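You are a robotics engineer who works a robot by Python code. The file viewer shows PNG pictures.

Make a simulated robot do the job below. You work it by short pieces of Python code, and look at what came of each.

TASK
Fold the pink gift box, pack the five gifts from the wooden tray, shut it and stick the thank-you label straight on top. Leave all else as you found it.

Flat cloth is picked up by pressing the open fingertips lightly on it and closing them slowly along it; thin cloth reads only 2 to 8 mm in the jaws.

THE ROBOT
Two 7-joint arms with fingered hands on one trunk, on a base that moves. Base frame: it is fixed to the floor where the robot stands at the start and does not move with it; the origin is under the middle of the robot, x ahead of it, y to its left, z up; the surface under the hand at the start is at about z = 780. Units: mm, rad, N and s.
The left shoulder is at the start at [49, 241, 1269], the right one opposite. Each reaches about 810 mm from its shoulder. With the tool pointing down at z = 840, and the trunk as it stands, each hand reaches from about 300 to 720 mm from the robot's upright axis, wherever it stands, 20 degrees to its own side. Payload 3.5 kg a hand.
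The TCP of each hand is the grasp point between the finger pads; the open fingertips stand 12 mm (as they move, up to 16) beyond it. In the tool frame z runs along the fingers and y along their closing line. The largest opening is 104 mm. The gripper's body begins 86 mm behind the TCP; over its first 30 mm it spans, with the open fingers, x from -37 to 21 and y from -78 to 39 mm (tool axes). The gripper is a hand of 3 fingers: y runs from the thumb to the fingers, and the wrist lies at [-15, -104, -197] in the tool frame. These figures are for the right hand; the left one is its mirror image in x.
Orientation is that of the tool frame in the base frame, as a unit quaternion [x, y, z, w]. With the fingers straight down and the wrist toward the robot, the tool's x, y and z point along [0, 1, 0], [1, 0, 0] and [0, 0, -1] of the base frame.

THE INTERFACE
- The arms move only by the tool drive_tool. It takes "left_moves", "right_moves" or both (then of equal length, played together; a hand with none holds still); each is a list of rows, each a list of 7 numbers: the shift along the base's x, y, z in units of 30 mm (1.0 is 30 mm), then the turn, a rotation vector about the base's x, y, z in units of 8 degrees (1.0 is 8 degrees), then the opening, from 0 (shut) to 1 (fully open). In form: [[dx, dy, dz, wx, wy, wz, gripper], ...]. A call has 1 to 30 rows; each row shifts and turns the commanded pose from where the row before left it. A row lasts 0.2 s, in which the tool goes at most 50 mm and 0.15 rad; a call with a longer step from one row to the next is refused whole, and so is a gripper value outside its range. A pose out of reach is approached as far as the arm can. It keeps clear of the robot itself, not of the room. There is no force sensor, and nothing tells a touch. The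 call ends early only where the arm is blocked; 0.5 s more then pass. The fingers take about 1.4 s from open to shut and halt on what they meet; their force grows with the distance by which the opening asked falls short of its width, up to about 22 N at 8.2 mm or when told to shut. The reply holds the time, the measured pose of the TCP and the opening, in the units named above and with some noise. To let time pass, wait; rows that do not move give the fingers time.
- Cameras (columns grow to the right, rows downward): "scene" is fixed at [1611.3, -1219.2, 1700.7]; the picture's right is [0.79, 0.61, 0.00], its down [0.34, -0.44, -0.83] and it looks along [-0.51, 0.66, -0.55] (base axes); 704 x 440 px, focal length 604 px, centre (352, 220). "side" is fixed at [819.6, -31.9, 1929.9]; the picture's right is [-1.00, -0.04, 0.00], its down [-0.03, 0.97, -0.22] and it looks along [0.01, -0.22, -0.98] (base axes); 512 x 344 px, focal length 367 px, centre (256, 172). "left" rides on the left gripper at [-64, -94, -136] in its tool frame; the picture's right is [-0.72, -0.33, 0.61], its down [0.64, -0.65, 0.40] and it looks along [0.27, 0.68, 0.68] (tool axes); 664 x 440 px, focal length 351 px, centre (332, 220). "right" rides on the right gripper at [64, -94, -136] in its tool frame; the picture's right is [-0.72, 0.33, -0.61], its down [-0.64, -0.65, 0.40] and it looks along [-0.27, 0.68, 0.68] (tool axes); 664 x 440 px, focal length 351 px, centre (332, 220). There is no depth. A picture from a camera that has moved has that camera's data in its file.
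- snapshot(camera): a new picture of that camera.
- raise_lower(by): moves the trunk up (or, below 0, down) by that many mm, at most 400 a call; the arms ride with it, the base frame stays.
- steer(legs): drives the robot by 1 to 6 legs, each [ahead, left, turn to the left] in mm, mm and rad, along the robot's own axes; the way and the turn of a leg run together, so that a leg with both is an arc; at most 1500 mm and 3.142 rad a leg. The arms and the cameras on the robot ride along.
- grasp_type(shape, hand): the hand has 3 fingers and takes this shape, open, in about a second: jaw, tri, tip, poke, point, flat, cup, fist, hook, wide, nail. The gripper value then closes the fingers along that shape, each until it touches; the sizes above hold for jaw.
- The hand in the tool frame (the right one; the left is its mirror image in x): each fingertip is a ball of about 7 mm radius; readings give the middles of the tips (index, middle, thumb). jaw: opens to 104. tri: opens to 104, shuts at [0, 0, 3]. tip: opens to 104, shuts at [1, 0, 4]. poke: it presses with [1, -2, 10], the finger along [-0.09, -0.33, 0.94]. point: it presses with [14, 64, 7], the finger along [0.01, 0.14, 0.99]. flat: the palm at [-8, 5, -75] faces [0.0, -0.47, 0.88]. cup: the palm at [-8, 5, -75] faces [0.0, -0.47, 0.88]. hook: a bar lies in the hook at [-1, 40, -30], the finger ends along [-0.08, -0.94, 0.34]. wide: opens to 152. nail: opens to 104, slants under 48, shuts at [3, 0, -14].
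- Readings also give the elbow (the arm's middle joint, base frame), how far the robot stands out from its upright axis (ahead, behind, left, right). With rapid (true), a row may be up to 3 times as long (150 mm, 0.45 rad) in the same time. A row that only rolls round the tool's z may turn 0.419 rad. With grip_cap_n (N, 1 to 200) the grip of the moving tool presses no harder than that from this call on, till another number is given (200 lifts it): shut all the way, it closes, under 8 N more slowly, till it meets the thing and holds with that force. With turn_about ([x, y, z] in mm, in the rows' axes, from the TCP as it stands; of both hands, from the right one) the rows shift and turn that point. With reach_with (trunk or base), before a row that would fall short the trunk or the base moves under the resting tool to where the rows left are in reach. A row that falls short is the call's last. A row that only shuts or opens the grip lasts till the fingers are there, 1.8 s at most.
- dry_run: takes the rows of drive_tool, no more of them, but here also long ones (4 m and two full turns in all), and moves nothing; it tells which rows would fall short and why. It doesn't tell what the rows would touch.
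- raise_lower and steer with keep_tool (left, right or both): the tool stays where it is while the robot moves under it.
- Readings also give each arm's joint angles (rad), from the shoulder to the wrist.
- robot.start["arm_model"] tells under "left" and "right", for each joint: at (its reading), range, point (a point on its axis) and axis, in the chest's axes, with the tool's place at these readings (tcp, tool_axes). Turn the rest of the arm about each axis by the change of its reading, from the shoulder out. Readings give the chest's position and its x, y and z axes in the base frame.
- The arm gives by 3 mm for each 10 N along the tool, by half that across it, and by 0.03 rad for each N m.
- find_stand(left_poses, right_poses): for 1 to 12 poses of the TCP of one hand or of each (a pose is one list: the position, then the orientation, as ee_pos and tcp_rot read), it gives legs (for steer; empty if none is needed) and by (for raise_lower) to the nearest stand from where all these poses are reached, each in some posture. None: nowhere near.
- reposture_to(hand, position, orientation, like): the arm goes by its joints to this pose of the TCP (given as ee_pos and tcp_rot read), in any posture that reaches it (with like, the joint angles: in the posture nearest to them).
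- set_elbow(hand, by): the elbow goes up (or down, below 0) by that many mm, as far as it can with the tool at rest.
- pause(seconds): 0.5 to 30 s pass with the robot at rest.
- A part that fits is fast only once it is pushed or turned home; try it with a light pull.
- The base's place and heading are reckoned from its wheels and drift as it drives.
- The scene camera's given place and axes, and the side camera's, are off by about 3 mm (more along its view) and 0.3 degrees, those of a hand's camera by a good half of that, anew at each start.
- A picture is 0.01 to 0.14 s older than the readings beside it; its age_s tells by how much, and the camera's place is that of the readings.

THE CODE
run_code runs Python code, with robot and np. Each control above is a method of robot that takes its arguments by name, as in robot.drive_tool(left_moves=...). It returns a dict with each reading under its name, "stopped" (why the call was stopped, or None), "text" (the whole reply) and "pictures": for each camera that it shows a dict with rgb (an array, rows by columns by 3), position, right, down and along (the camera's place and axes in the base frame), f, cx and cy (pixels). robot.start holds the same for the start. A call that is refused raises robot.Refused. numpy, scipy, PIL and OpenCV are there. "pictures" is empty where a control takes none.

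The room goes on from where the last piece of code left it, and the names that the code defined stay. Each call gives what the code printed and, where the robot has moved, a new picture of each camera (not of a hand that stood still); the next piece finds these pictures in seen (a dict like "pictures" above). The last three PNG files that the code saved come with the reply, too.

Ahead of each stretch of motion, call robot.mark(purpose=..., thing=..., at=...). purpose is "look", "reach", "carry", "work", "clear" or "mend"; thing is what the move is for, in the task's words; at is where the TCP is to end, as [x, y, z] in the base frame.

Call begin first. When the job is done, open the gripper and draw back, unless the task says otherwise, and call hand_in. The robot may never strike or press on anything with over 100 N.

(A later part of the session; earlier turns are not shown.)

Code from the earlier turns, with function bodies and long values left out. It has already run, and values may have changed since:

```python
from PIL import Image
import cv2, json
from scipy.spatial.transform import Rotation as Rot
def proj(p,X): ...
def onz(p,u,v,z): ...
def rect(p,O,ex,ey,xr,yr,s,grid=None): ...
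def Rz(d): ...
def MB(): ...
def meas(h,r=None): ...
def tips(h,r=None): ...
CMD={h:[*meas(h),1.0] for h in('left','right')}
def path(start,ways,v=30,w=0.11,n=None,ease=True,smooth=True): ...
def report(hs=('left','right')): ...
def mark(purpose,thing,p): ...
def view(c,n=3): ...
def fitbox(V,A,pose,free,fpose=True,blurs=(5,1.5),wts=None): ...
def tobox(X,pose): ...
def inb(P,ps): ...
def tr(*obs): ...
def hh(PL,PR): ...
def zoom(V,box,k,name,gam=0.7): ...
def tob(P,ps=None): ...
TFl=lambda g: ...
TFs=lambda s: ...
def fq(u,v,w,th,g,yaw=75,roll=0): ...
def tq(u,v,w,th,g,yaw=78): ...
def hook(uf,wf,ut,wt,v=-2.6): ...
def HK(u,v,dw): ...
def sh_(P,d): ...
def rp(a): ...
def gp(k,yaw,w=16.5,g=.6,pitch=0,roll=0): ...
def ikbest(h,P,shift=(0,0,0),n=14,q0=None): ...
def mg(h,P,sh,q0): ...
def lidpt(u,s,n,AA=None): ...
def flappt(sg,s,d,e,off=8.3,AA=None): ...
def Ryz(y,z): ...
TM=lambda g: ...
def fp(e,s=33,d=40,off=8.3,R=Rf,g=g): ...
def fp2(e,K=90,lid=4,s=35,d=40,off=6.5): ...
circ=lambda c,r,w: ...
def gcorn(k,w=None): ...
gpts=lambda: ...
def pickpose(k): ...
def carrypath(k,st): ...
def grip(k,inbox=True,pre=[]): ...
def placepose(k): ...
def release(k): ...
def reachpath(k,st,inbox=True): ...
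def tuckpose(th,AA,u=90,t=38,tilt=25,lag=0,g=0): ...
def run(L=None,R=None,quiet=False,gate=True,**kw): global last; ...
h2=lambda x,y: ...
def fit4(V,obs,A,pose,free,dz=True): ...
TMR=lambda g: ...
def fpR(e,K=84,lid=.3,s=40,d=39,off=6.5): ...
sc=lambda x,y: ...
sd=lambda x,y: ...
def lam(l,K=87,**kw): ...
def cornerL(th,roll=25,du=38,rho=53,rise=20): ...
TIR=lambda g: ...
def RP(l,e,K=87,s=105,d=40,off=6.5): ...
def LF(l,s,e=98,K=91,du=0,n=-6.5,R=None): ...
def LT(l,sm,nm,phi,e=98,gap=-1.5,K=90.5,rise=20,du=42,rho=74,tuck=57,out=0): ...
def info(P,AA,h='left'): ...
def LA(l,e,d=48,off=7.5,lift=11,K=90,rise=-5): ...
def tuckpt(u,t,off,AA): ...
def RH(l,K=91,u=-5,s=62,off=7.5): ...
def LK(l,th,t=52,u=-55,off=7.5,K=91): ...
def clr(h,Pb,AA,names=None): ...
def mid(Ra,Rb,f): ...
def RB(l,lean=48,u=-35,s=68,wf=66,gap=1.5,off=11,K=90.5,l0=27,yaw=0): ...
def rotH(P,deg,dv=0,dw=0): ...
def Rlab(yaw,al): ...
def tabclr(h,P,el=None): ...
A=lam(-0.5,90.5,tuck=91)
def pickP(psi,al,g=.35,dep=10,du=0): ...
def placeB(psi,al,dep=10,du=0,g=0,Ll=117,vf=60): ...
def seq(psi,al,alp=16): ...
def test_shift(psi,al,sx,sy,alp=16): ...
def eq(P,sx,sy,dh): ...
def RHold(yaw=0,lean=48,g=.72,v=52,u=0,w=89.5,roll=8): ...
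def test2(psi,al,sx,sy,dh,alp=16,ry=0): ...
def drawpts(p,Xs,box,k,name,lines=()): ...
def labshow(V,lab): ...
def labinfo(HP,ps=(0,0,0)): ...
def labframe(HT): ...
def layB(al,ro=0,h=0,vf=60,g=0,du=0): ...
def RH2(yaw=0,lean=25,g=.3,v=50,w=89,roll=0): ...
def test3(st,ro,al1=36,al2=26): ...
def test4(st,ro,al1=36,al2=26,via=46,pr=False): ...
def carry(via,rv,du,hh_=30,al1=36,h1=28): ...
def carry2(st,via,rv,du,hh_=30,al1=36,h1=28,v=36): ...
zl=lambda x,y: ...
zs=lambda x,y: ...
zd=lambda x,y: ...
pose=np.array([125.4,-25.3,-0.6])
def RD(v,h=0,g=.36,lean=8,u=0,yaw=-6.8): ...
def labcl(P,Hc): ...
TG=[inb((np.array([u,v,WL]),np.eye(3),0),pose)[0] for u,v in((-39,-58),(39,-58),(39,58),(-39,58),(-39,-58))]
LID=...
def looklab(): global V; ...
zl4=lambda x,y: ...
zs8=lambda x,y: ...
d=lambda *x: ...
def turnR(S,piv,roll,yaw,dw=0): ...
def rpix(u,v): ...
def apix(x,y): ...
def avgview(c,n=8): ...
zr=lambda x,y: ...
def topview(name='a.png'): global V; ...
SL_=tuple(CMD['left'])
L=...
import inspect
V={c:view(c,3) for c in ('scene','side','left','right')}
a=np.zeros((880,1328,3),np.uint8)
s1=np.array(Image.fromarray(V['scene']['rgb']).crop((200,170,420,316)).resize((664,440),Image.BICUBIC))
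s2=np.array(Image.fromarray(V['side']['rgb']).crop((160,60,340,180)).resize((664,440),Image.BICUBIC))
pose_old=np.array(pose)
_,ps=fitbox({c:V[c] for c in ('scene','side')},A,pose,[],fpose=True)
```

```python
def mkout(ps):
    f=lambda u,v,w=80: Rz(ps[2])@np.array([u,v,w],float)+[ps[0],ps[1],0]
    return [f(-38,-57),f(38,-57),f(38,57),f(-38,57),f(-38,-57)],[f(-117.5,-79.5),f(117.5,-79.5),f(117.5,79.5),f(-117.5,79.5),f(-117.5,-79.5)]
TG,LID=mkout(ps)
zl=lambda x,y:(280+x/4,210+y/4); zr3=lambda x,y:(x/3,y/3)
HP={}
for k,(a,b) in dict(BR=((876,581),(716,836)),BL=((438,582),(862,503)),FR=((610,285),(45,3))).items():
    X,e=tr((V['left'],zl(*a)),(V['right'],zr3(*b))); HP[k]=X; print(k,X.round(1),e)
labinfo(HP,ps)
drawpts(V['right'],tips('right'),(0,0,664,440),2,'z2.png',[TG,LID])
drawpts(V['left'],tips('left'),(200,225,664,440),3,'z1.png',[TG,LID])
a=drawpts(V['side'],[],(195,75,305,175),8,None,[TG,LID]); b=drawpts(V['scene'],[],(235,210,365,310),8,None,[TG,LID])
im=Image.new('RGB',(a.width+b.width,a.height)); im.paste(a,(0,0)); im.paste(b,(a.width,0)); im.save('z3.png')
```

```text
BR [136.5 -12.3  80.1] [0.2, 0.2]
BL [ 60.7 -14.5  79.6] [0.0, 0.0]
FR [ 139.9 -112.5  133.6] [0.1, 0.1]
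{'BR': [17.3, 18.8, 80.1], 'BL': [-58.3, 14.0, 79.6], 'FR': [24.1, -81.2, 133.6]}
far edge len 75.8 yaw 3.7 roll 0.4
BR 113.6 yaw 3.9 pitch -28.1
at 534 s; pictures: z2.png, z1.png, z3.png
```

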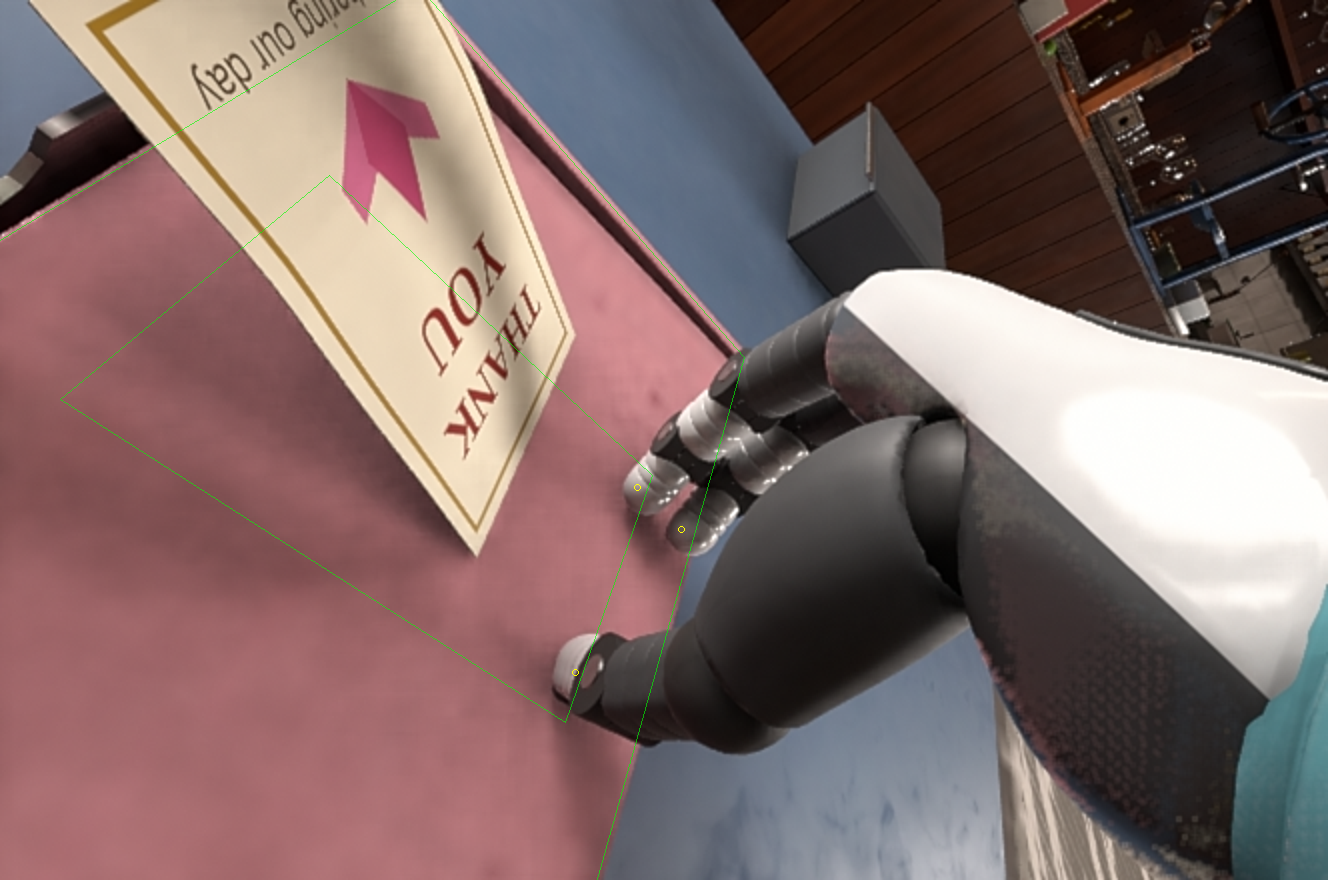

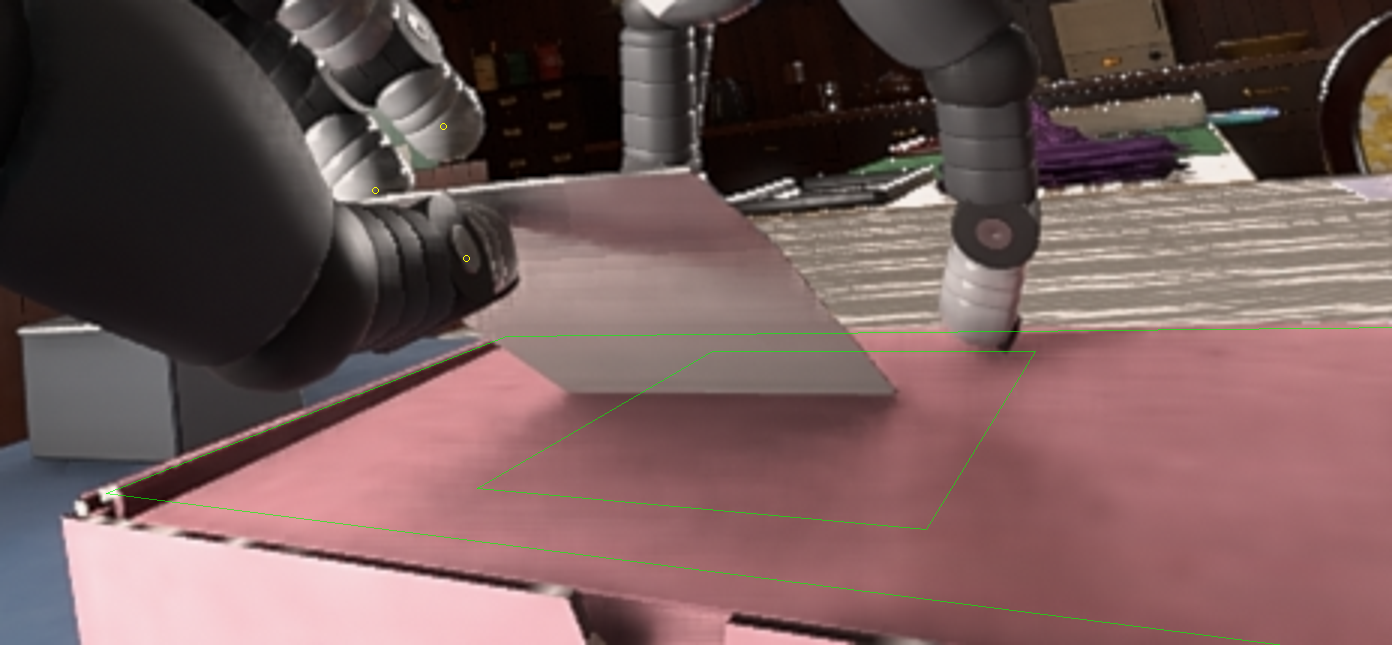

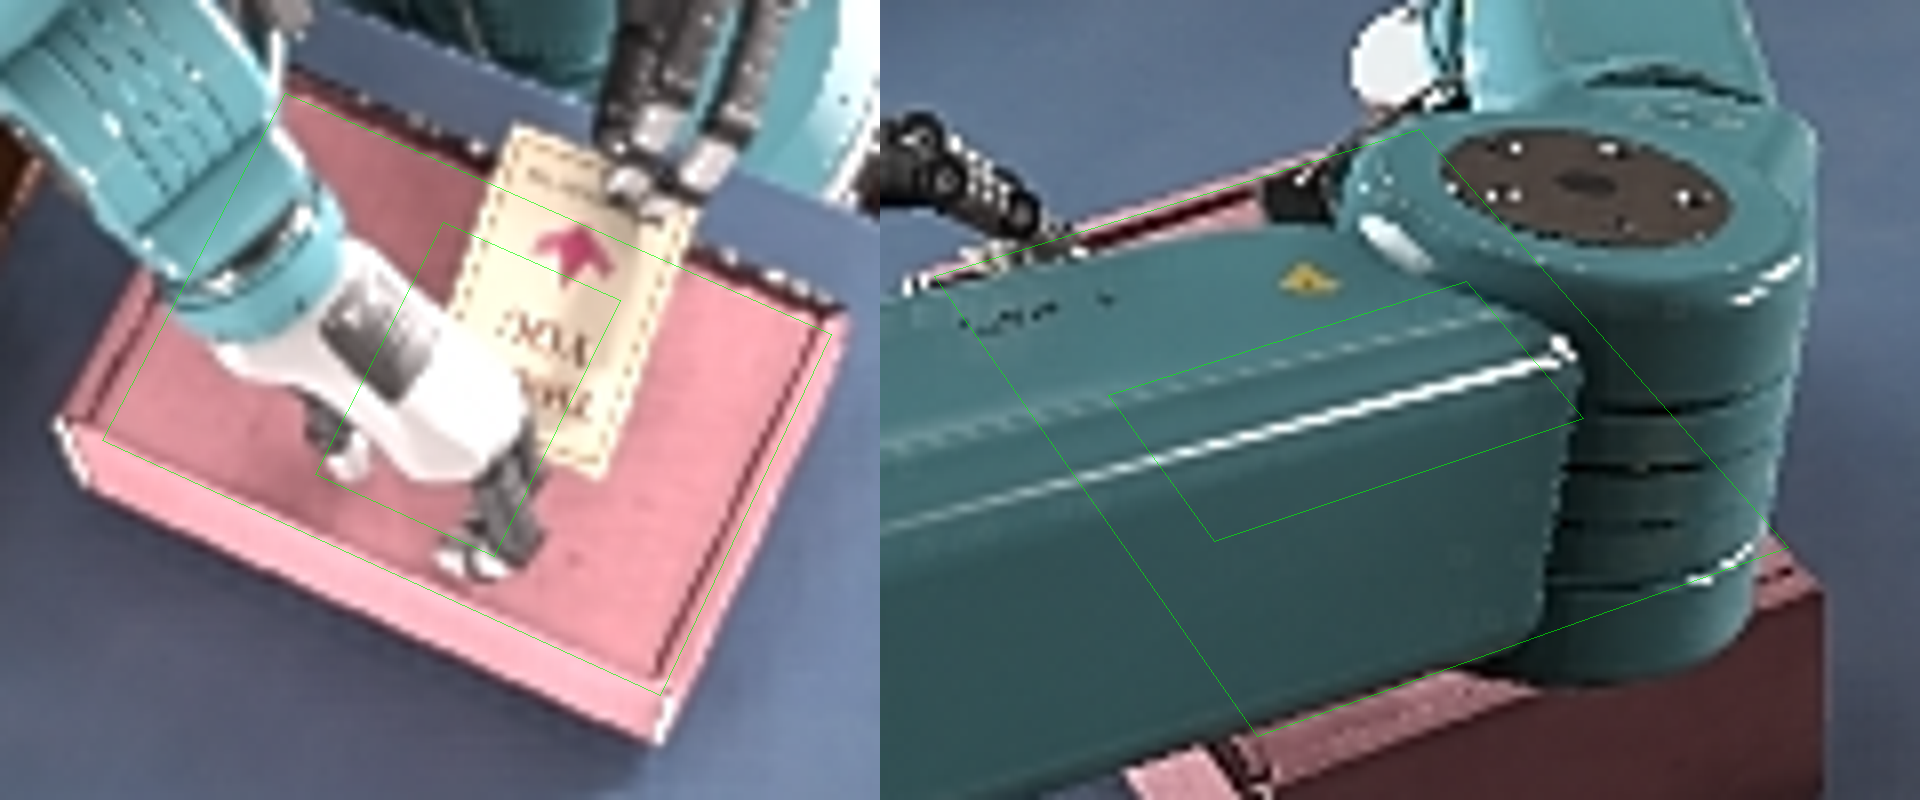

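```python
pose=np.array(ps)
# check yaw with hinge edge / left rim from right cam
for q in [(692,570),(598,876)]: print(tobox(onz(V['right'],q[0]/2,q[1]/2,80),pose).round(1))
SL=tuple(CMD['left']); SR=tuple(CMD['right'])
print(tob(SL)[1].round(2))
def pitchP(S,deg,piv=None):
    piv=S[0] if piv is None else piv
    M=Rot.from_rotvec(np.radians(deg)*Rz(pose[2])[:,0]).as_matrix(); return (piv+M@(S[0]-piv),M@S[1],S[2])
L1=sh_(pitchP(SL,5),(0,0,13))
R1=inb(RD(45,h=32),pose)
L=path(SL,[L1],n=4); R=path(SR,[sh_(SR,(0,0,14)),R1],n=4)
mark('mend','thank-you label',L1[0])
if run(L,R):
    V={c:view(c,2) for c in ('left','right')}
    drawpts(V['right'],tips('right'),(0,0,664,440),2,'z2.png',[TG,LID])
    drawpts(V['left'],tips('left'),(280,210,560,440),4,'z1.png',[TG,LID])
```

```text
[-20.5  82.2  80. ]
[62.5 79.3 80. ]
[[-0.85 -0.53 -0.  ]
 [-0.19  0.3   0.93]
 [-0.49  0.79 -0.36]]
left p [  92.1 -110.5  147.3] err [ 1.2  0.7 -0.2] rot [-0.2  0.2  0.3] w 10.7 q [-0.21  0.49 -0.8   2.02  1.32  1.25 -0.8 ]
   tips [[91.4, -103.4, 159.5], [77.3, -105.4, 149.8], [99.2, -111.3, 135.1]] tool [[-6.4, 12.1, 3.5], [10.8, 11.0, 3.9], [0.1, -13.9, 2.8]] elb [ -86. -505.  174.]
right p [122.7  16.2 126.3] err [ 2.2 -0.7  2.6] rot [ 0.6 -0.1 -0.3] w 37.6 q [ 1.43 -0.07 -1.59  1.12 -1.79  0.79  2.89]
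   tips [[96.5, 15.3, 121.6], [99.2, 31.6, 124.1], [149.8, 12.2, 123.1]] tool [[5.7, 25.7, 3.9], [-11.0, 25.6, 3.9], [0.2, -27.4, 3.2]] elb [ 471. -140.  360.]
at 536 s; pictures: scene, right, left, side, z2.png, z1.png
```

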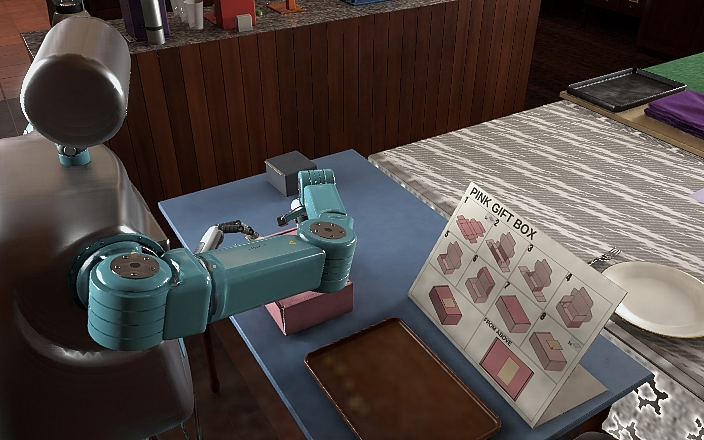

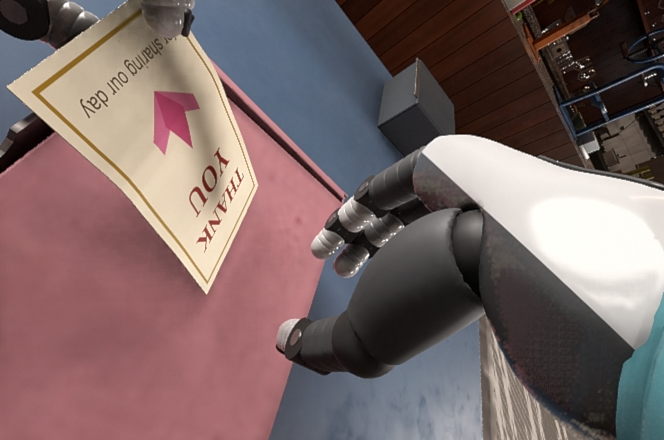

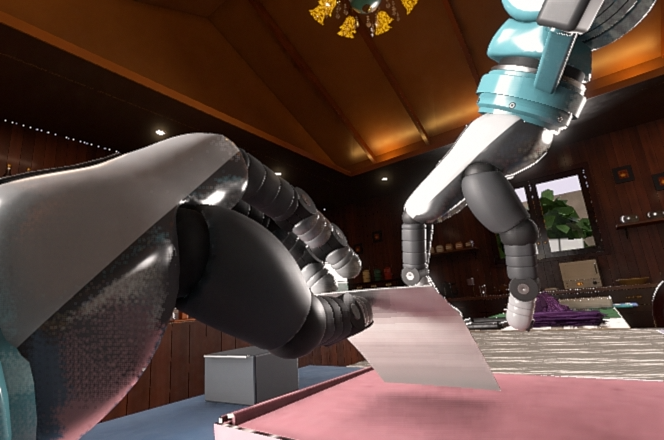

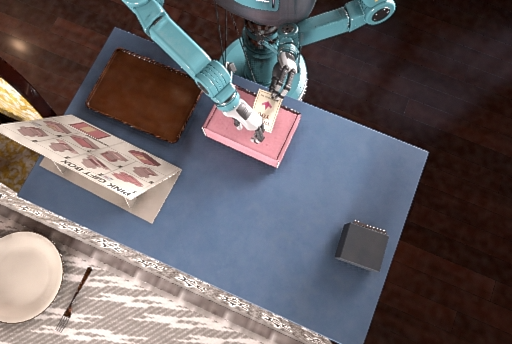

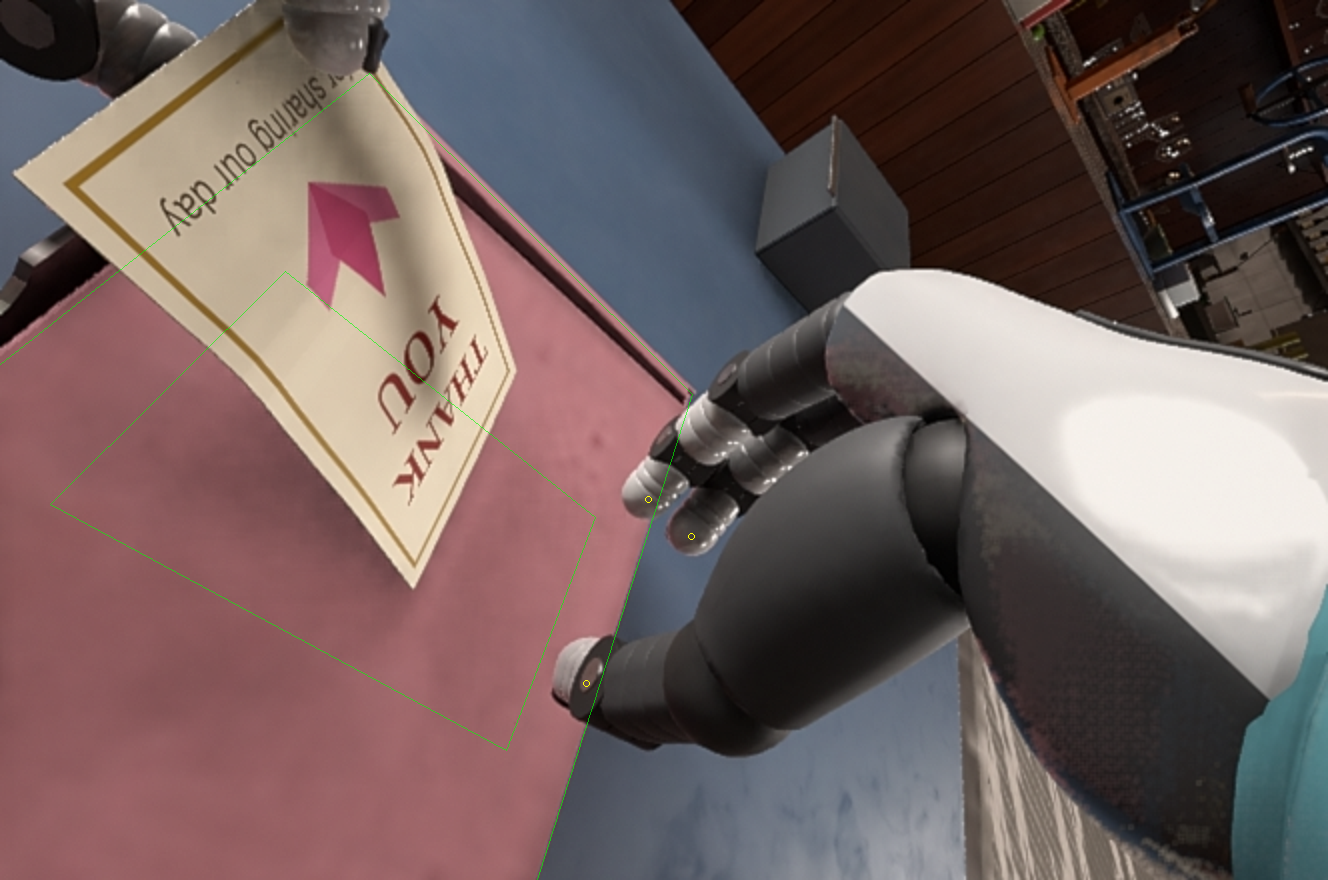

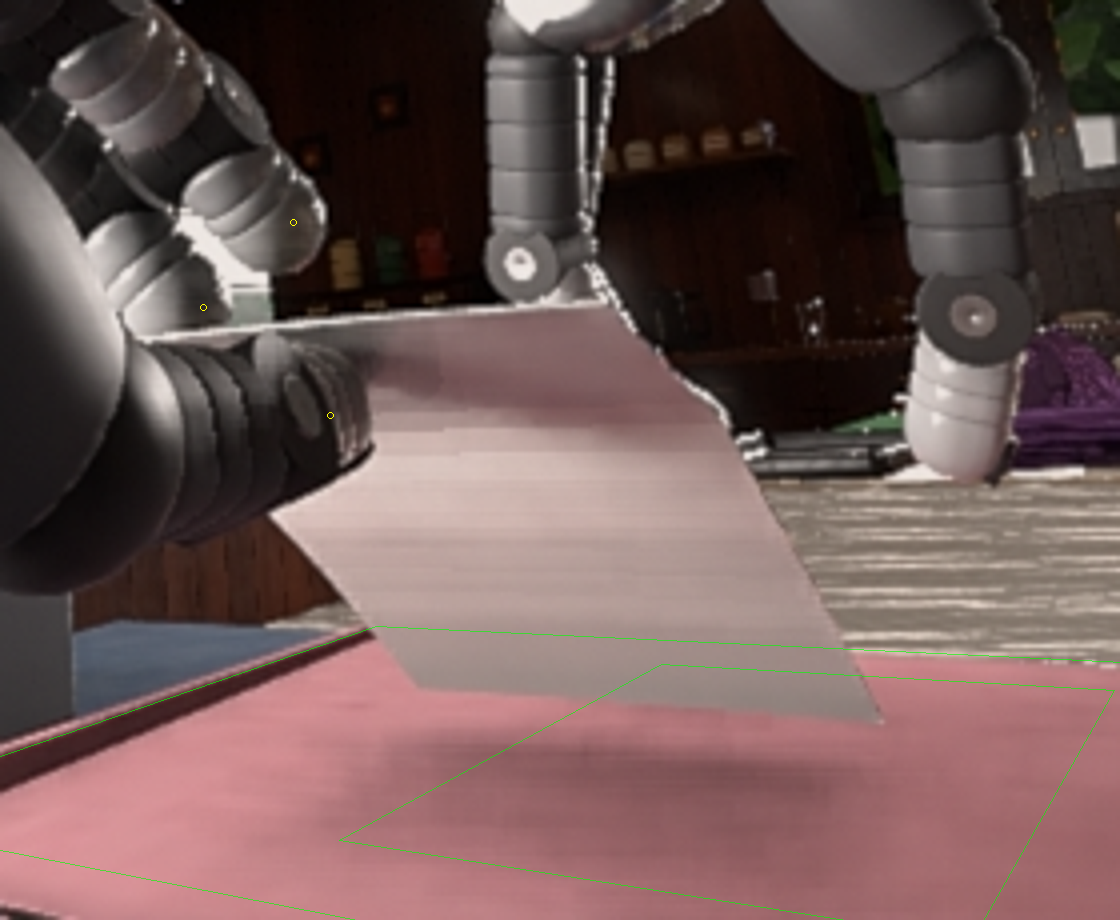

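```python
V['left']=avgview('left',4); V['right']=avgview('right',4)
zr2=lambda x,y:(x/2,y/2)
HP={}
for k,(a,b) in dict(BR=((882,724),(413,588)),BL=((420,688),(516,372)),FR=((607,303),(14,173))).items():
    X,e=tr((V['left'],zl(*a)),(V['right'],zr2(*b))); HP[k]=X; print(k,X.round(1),e)
labinfo(HP,pose)
def edgefit(p,P0,P1,nrm,rng=6,n=25,w=80):
    "pink/non-pink edge along box-frame segment, on plane w"
    pts=[]
    for t in np.linspace(0,1,n):
        c=np.array(P0)*(1-t)+np.array(P1)*t; s=np.arange(-rng,rng,0.1)
        B=np.c_[c[0]+s*nrm[0],c[1]+s*nrm[1],np.full(len(s),w)]; X=B@Rz(pose[2]).T+[pose[0],pose[1],0]
        uv=proj(p,X).astype(np.float32)-0.5
        if uv.min()<1 or uv[:,0].max()>p['rgb'].shape[1]-2 or uv[:,1].max()>p['rgb'].shape[0]-2: continue
        col=cv2.remap(p['rgb'].astype(np.float32),uv[None,:,0],uv[None,:,1],cv2.INTER_LINEAR)[0]
        f=col[:,0]-col[:,2]; g=np.abs(np.gradient(cv2.GaussianBlur(f[None],(0,0),4)[0])); i=np.argmax(g); pts.append([*B[i,:2],g[i]])
    return np.array(pts)
e=edgefit(V['right'],(25,79.5),(110,79.5),(0,1)); print(e.round(1).tolist()); print(np.degrees(np.polyfit(e[:,0],e[:,1],1)[0]))
a=rect(V['right'],(pose[0],pose[1],80),Rz(pose[2])[:,0],Rz(pose[2])[:,1],(-135,135),(-100,100),5,grid=20); a.save('a.png')
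```

```text
BR [133.4 -18.6  82.7] [1.0, 1.2]
BL [ 57.  -20.6  83.6] [1.1, 1.3]
FR [ 137.1 -114.8  144.2] [1.0, 1.2]
{'BR': [14.4, 12.5, 82.7], 'BL': [-61.9, 7.8, 83.6], 'FR': [21.5, -83.6, 144.2]}
far edge len 76.5 yaw 3.5 roll -0.7
BR 114.3 yaw 4.2 pitch -32.6
[[25.0, 79.3, 2.7], [28.5, 79.3, 2.7], [32.1, 79.3, 2.6], [35.6, 79.3, 2.8], [39.2, 79.3, 2.7], [42.7, 79.3, 2.7], [46.2, 79.4, 2.7], [49.8, 79.3, 2.7], [53.3, 79.4, 2.7], [56.9, 79.4, 2.7]]
0.18628788205325514
at 536 s; pictures: a.png
```

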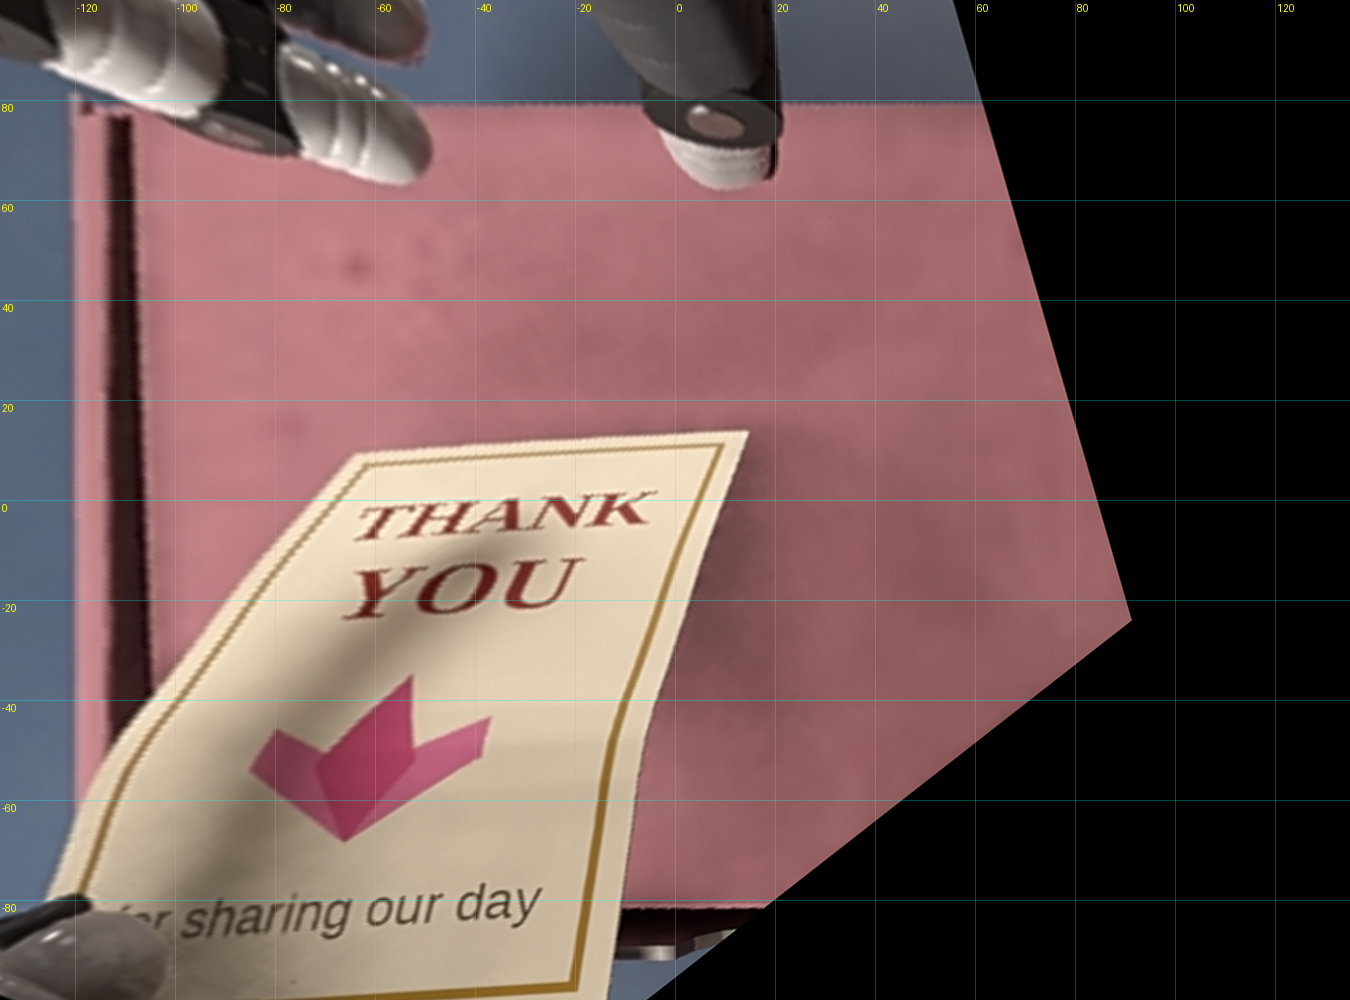

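```python
SL=tuple(CMD['left']); B=tob(SL); off=tobox(meas('left')[0],pose)-B[0]; print(B[0].round(1),off.round(1))
Rn=Rz(-3.6)@B[1]
P1=inb((B[0]+[2,5,7],B[1],B[2]),pose)
P2=inb((np.array([-6.5,-36,154.])-off,Rn,B[2]),pose)
P3=inb((np.array([-6.5,-34,147.])-off,Rn,B[2]),pose)
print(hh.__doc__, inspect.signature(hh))
L=path(SL,[P1,P2,P3],v=10)
mark('carry','thank-you label',P3[0])
if run(L,None):
    V['left']=avgview('left',4); V['right']=avgview('right',4)
    drawpts(V['right'],tips('right'),(0,0,664,440),2,'z2.png',[TG,LID])
    drawpts(V['left'],tips('left'),(280,210,560,440),4,'z1.png',[TG,LID])
```

```text
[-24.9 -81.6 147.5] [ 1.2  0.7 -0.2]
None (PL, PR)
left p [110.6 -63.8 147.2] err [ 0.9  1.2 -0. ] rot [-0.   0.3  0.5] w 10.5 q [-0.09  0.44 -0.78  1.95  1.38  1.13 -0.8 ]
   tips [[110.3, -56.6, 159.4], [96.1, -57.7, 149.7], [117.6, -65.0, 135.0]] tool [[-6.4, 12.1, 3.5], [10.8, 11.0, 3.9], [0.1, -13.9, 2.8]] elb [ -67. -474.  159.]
at 538 s; pictures: scene, left, side, z2.png, z1.png
```

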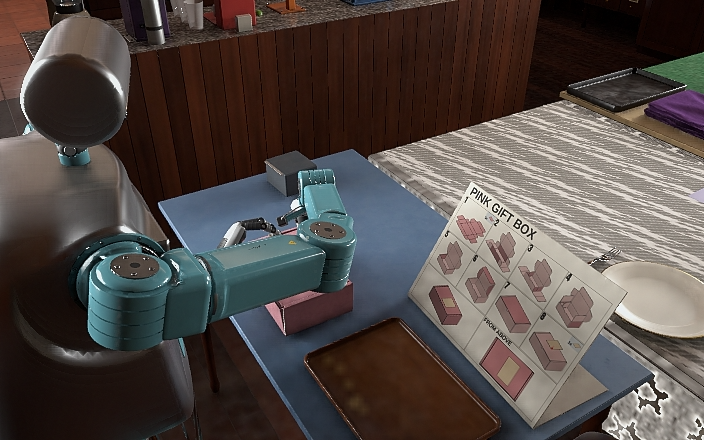

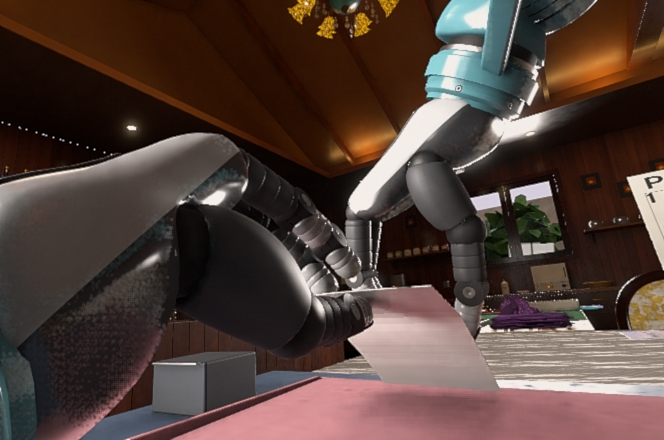

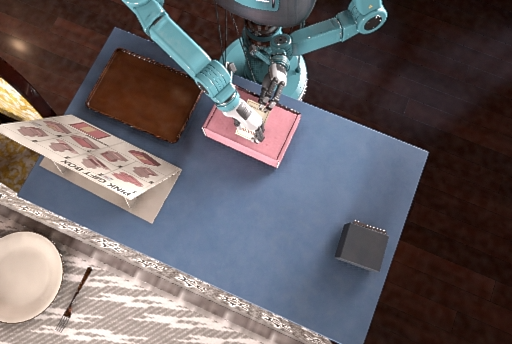

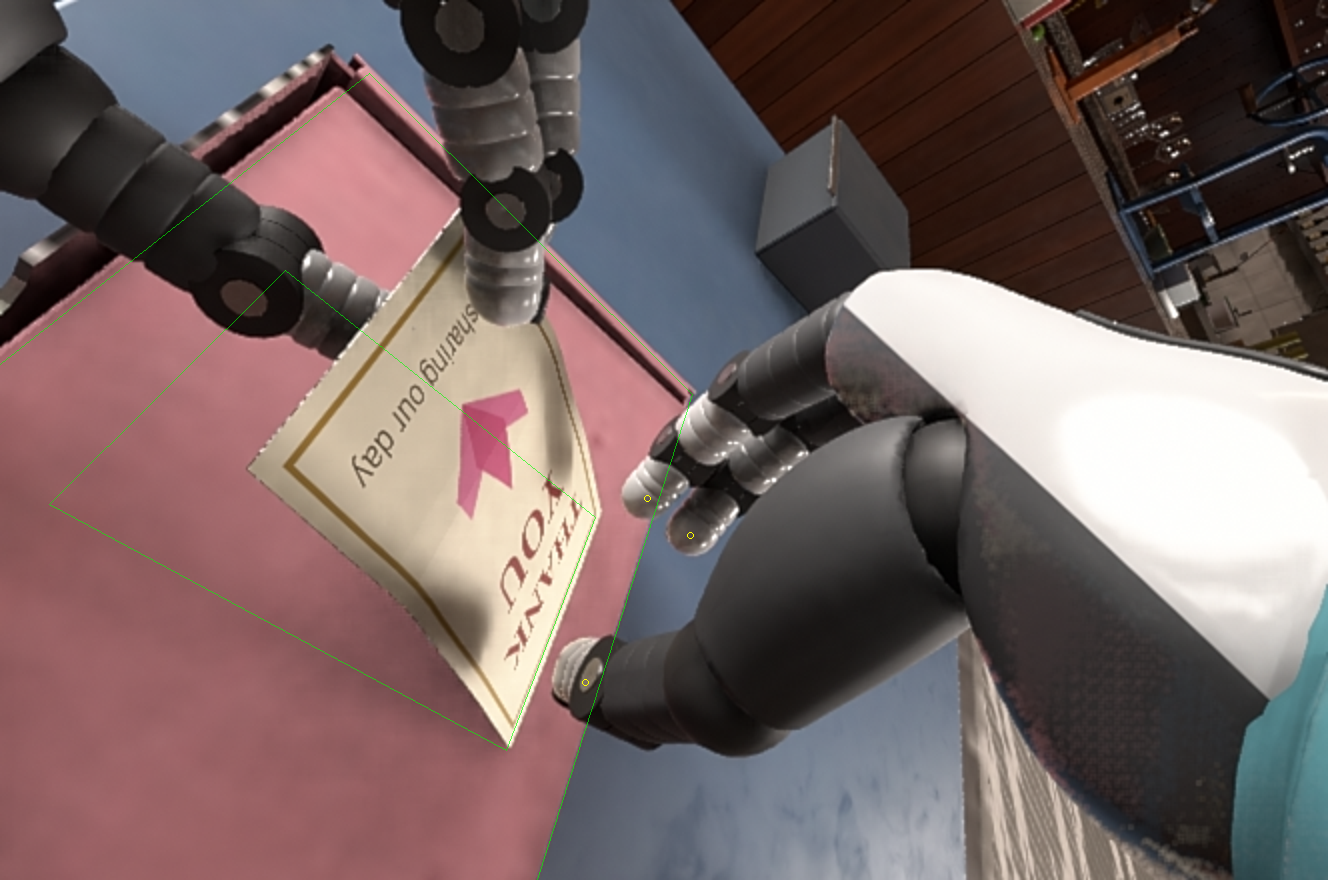

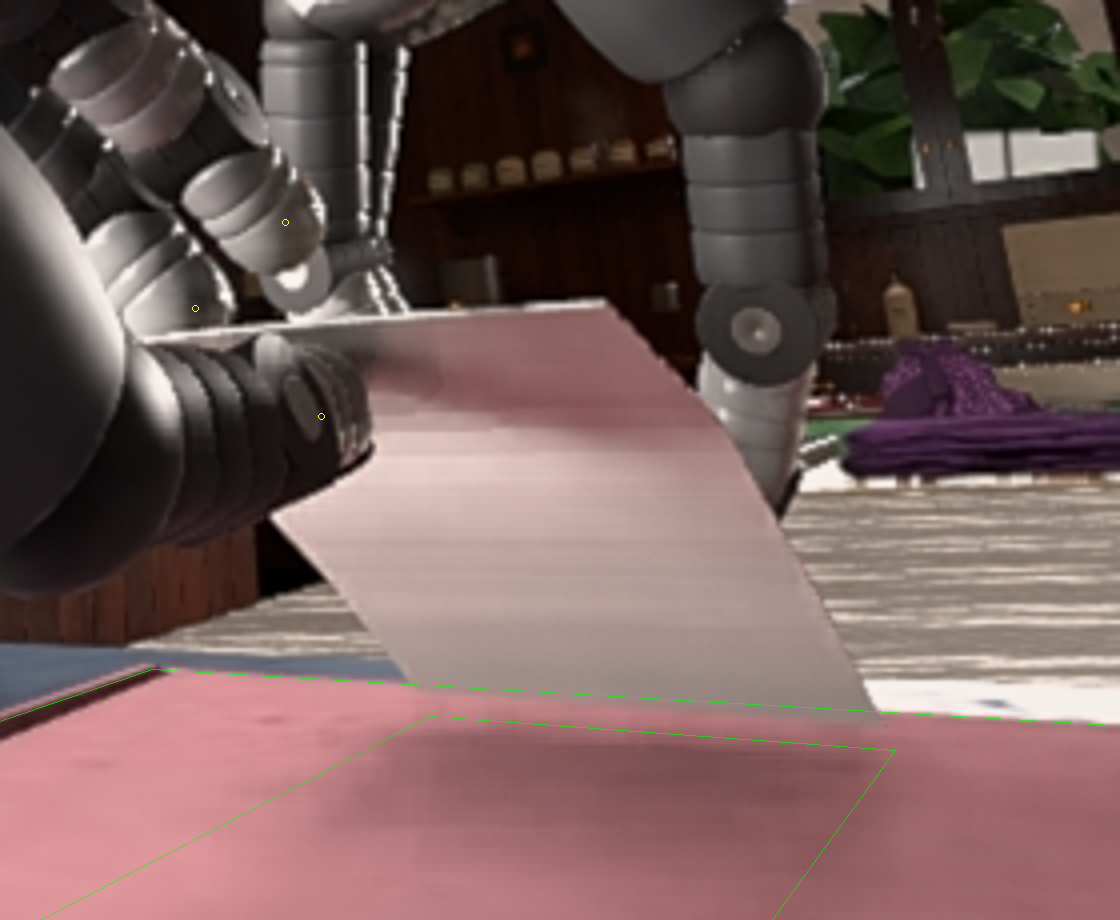

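```python
HP={}
for k,(a,b) in dict(BR=((884,724),(510,747)),BL=((416,688),(601,514)),FR=((604,302),(248,468))).items():
    X,e=tr((V['left'],zl(*a)),(V['right'],zr2(*b))); HP[k]=X; print(k,X.round(1),e)
labinfo(HP,pose)
print(tobox(meas('left')[0],pose).round(1))
```

```text
BR [158.   23.4  83.8] [0.2, 0.3]
BL [82.  26.3 84.6] [1.0, 1.3]
FR [155.8 -71.3 144.7] [0.4, 0.5]
{'BR': [37.6, 55.3, 83.8], 'BL': [-38.5, 55.5, 84.6], 'FR': [38.7, -39.5, 144.7]}
far edge len 76.1 yaw -0.2 roll -0.6
BR 112.6 yaw 0.7 pitch -32.7
[ -6.8 -33.5 147.2]
at 538 s; pictures: none, as the robot has not moved
```

```python
SL=tuple(CMD['left']); B=tob(SL); off=tobox(meas('left')[0],pose)-B[0]
Q=[inb((np.array(x,float)-off,B[1],B[2]),pose) for x in [(-6.5,-32.5,142.5),(-6.9,-39.3,133.5),(-7.3,-44.5,124),(-7.4,-46.6,119)]]
print(clr('left',tob(Q[-1]),A,['lid','F']))
R2=inb(RD(45,h=17),pose)
print(hh(Q[-1],R2),hh(Q[-1],inb(RD(45,h=-3.5),pose)))
L=path(SL,Q,v=6); R=path(CMD['right'],[R2],n=len(L))
mark('carry','thank-you label',Q[-1][0])
if run(L,R):
    V['left']=avgview('left',4); V['right']=avgview('right',4)
    drawpts(V['right'],tips('right'),(0,0,664,440),2,'z2.png',[TG,LID])
    drawpts(V['left'],tips('left'),(280,210,560,440),4,'z1.png',[TG,LID])
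```

```text
[((np.str_('thumb'), 'lid'), 20), ((np.str_('thumb'), 'F'), 23)]
(58, np.str_('fing'), np.str_('palm')) (51, np.str_('fing'), np.str_('palm'))
left p [109.4 -78.8 118.4] err [ 0.7 -0.7 -0.6] rot [-0.1  0.3  0.6] w 11.1 q [-0.11  0.43 -0.81  1.85  1.31  1.18 -0.7 ]
   tips [[109.1, -71.6, 130.6], [94.9, -72.8, 120.9], [116.5, -80.0, 106.2]] tool [[-6.4, 12.1, 3.5], [10.8, 11.0, 3.9], [0.1, -13.9, 2.8]] elb [ -67. -478.  159.]
right p [121.8  15.6 110.1] err [ 1.3 -1.3  1.4] rot [ 0.5  0.  -0.3] w 37.6 q [ 1.4  -0.07 -1.61  1.09 -1.8   0.77  2.87]
   tips [[95.6, 14.7, 105.4], [98.3, 31.0, 107.9], [148.8, 11.6, 106.9]] tool [[5.7, 25.7, 3.9], [-11.0, 25.6, 3.9], [0.2, -27.4, 3.2]] elb [ 469. -141.  351.]
at 540 s; pictures: scene, right, left, side, z2.png, z1.png
```

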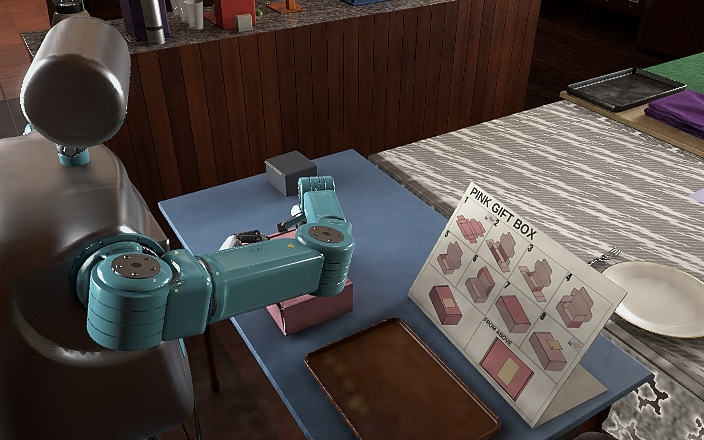

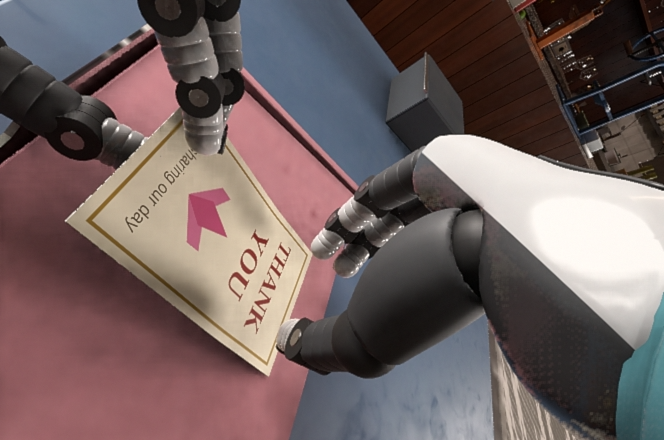

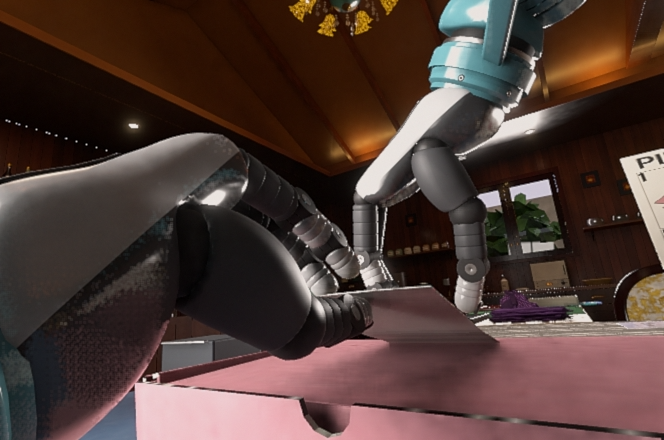

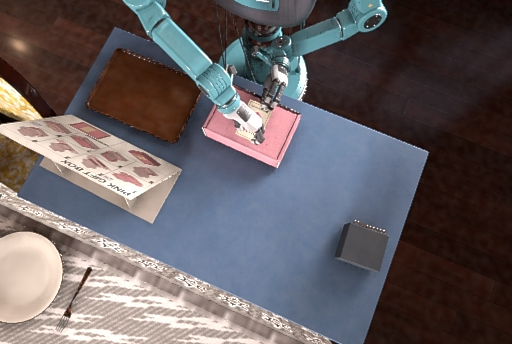

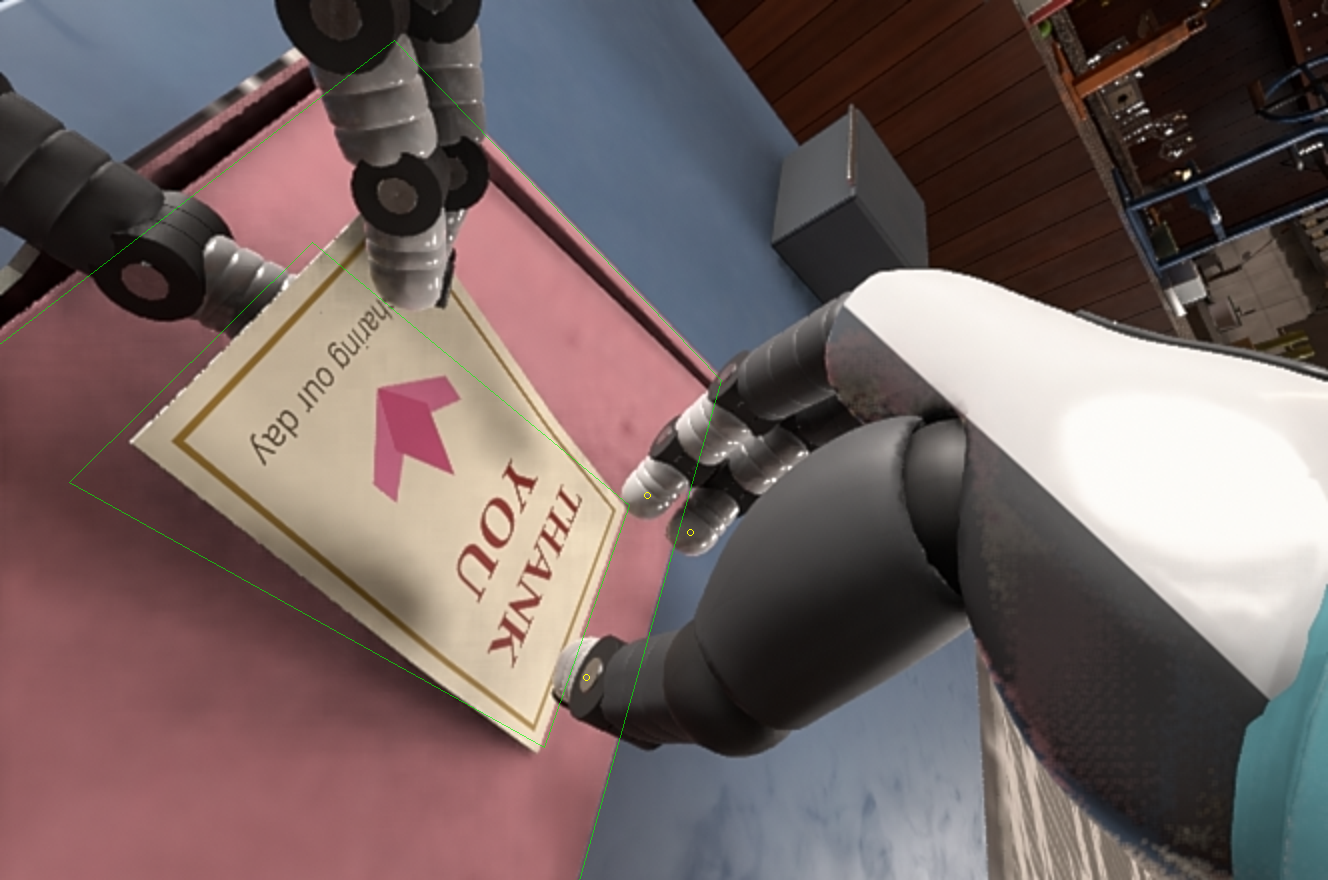

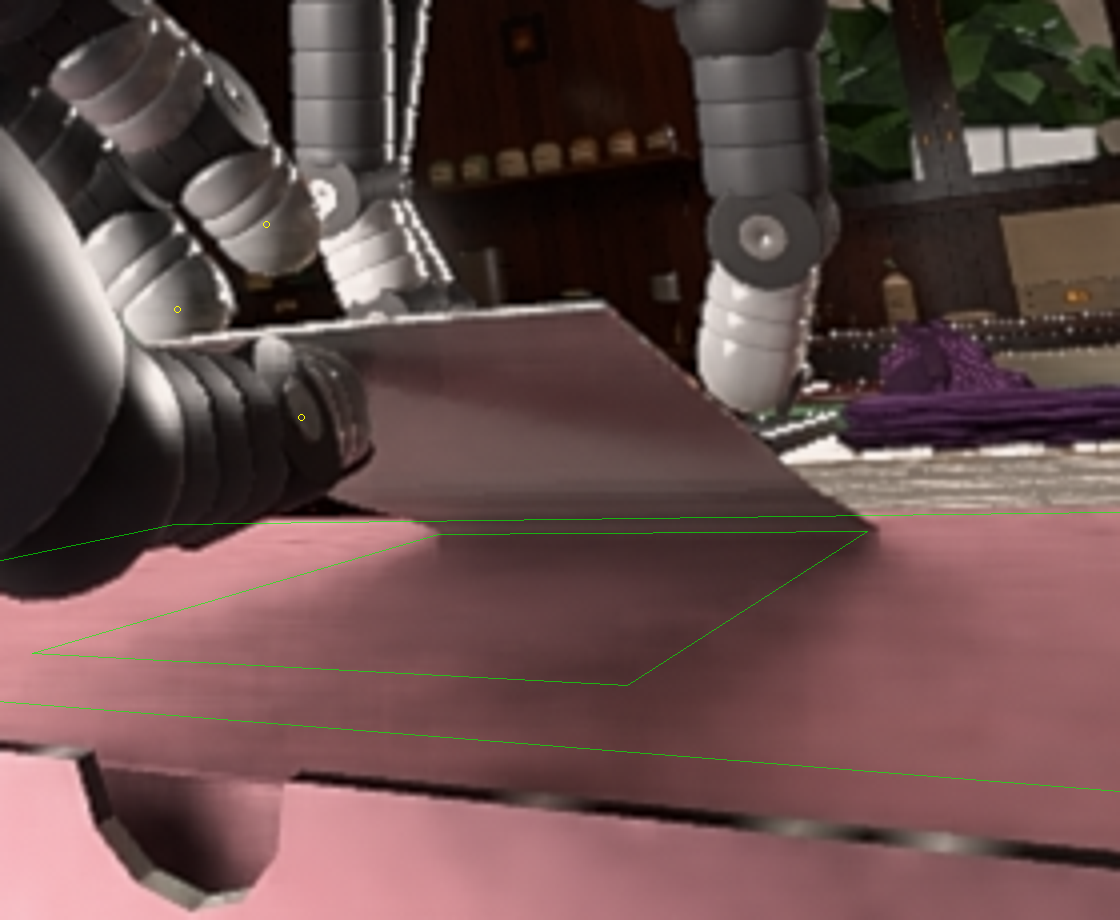

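```python
print('prev press roll',np.degrees(Rot.from_matrix(SR[1]@inb(RD(45),pose_old)[1].T).as_rotvec()).round(2), (SR[0]-inb(RD(45),pose_old)[0]).round(1))
P=inb(RD(45.5,h=-3.2,u=-1.5),pose); piv=P[0]+P[1]@np.array([3,0,3.5])
P=turnR(P,piv,0.5,0)
R=path(CMD['right'],[sh_(P,(0,0,11)),sh_(P,(0,0,4)),P],n=5)
L=path(CMD['left'],[sh_(CMD['left'],d(0,2.2,-1))],n=5)
mark('work','thank-you label',P[0])
if run(L,R):
    V['left']=avgview('left',4); V['right']=avgview('right',4)
    drawpts(V['right'],tips('right'),(0,0,664,440),2,'z2.png',[TG,LID])
    drawpts(V['left'],tips('left'),(280,210,560,440),4,'z1.png',[TG,LID])
    rect(V['right'],(pose[0],pose[1],80.5),Rz(pose[2])[:,0],Rz(pose[2])[:,1],(-90,70),(-80,90),6,grid=10).save('a.png')
```

```text
prev press roll [0.29 0.02 0.  ] [-3.   0.  -3.9]
left p [111.  -75.8 117.6] err [ 2.2  0.1 -0.4] rot [-0.1  0.2  0.7] w 10.6 q [-0.1   0.43 -0.81  1.85  1.31  1.18 -0.69]
   tips [[110.7, -68.6, 129.8], [96.5, -69.8, 120.1], [118.1, -77.0, 105.4]] tool [[-6.4, 12.1, 3.5], [10.8, 11.0, 3.9], [0.1, -13.9, 2.8]] elb [ -68. -477.  159.]
right p [119.8  15.8  92.1] err [ 0.8 -1.6  3.6] rot [ 0.4  0.5 -0.4] w 38.2 q [ 1.36 -0.09 -1.61  1.04 -1.8   0.73  2.82]
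   tips [[93.6, 14.9, 87.9], [96.4, 31.2, 90.3], [146.9, 11.7, 88.4]] tool [[5.7, 25.7, 3.9], [-11.0, 25.6, 3.9], [0.2, -27.4, 3.2]] elb [ 465. -146.  339.]
at 542 s; pictures: scene, right, side, z2.png, z1.png, a.png
```

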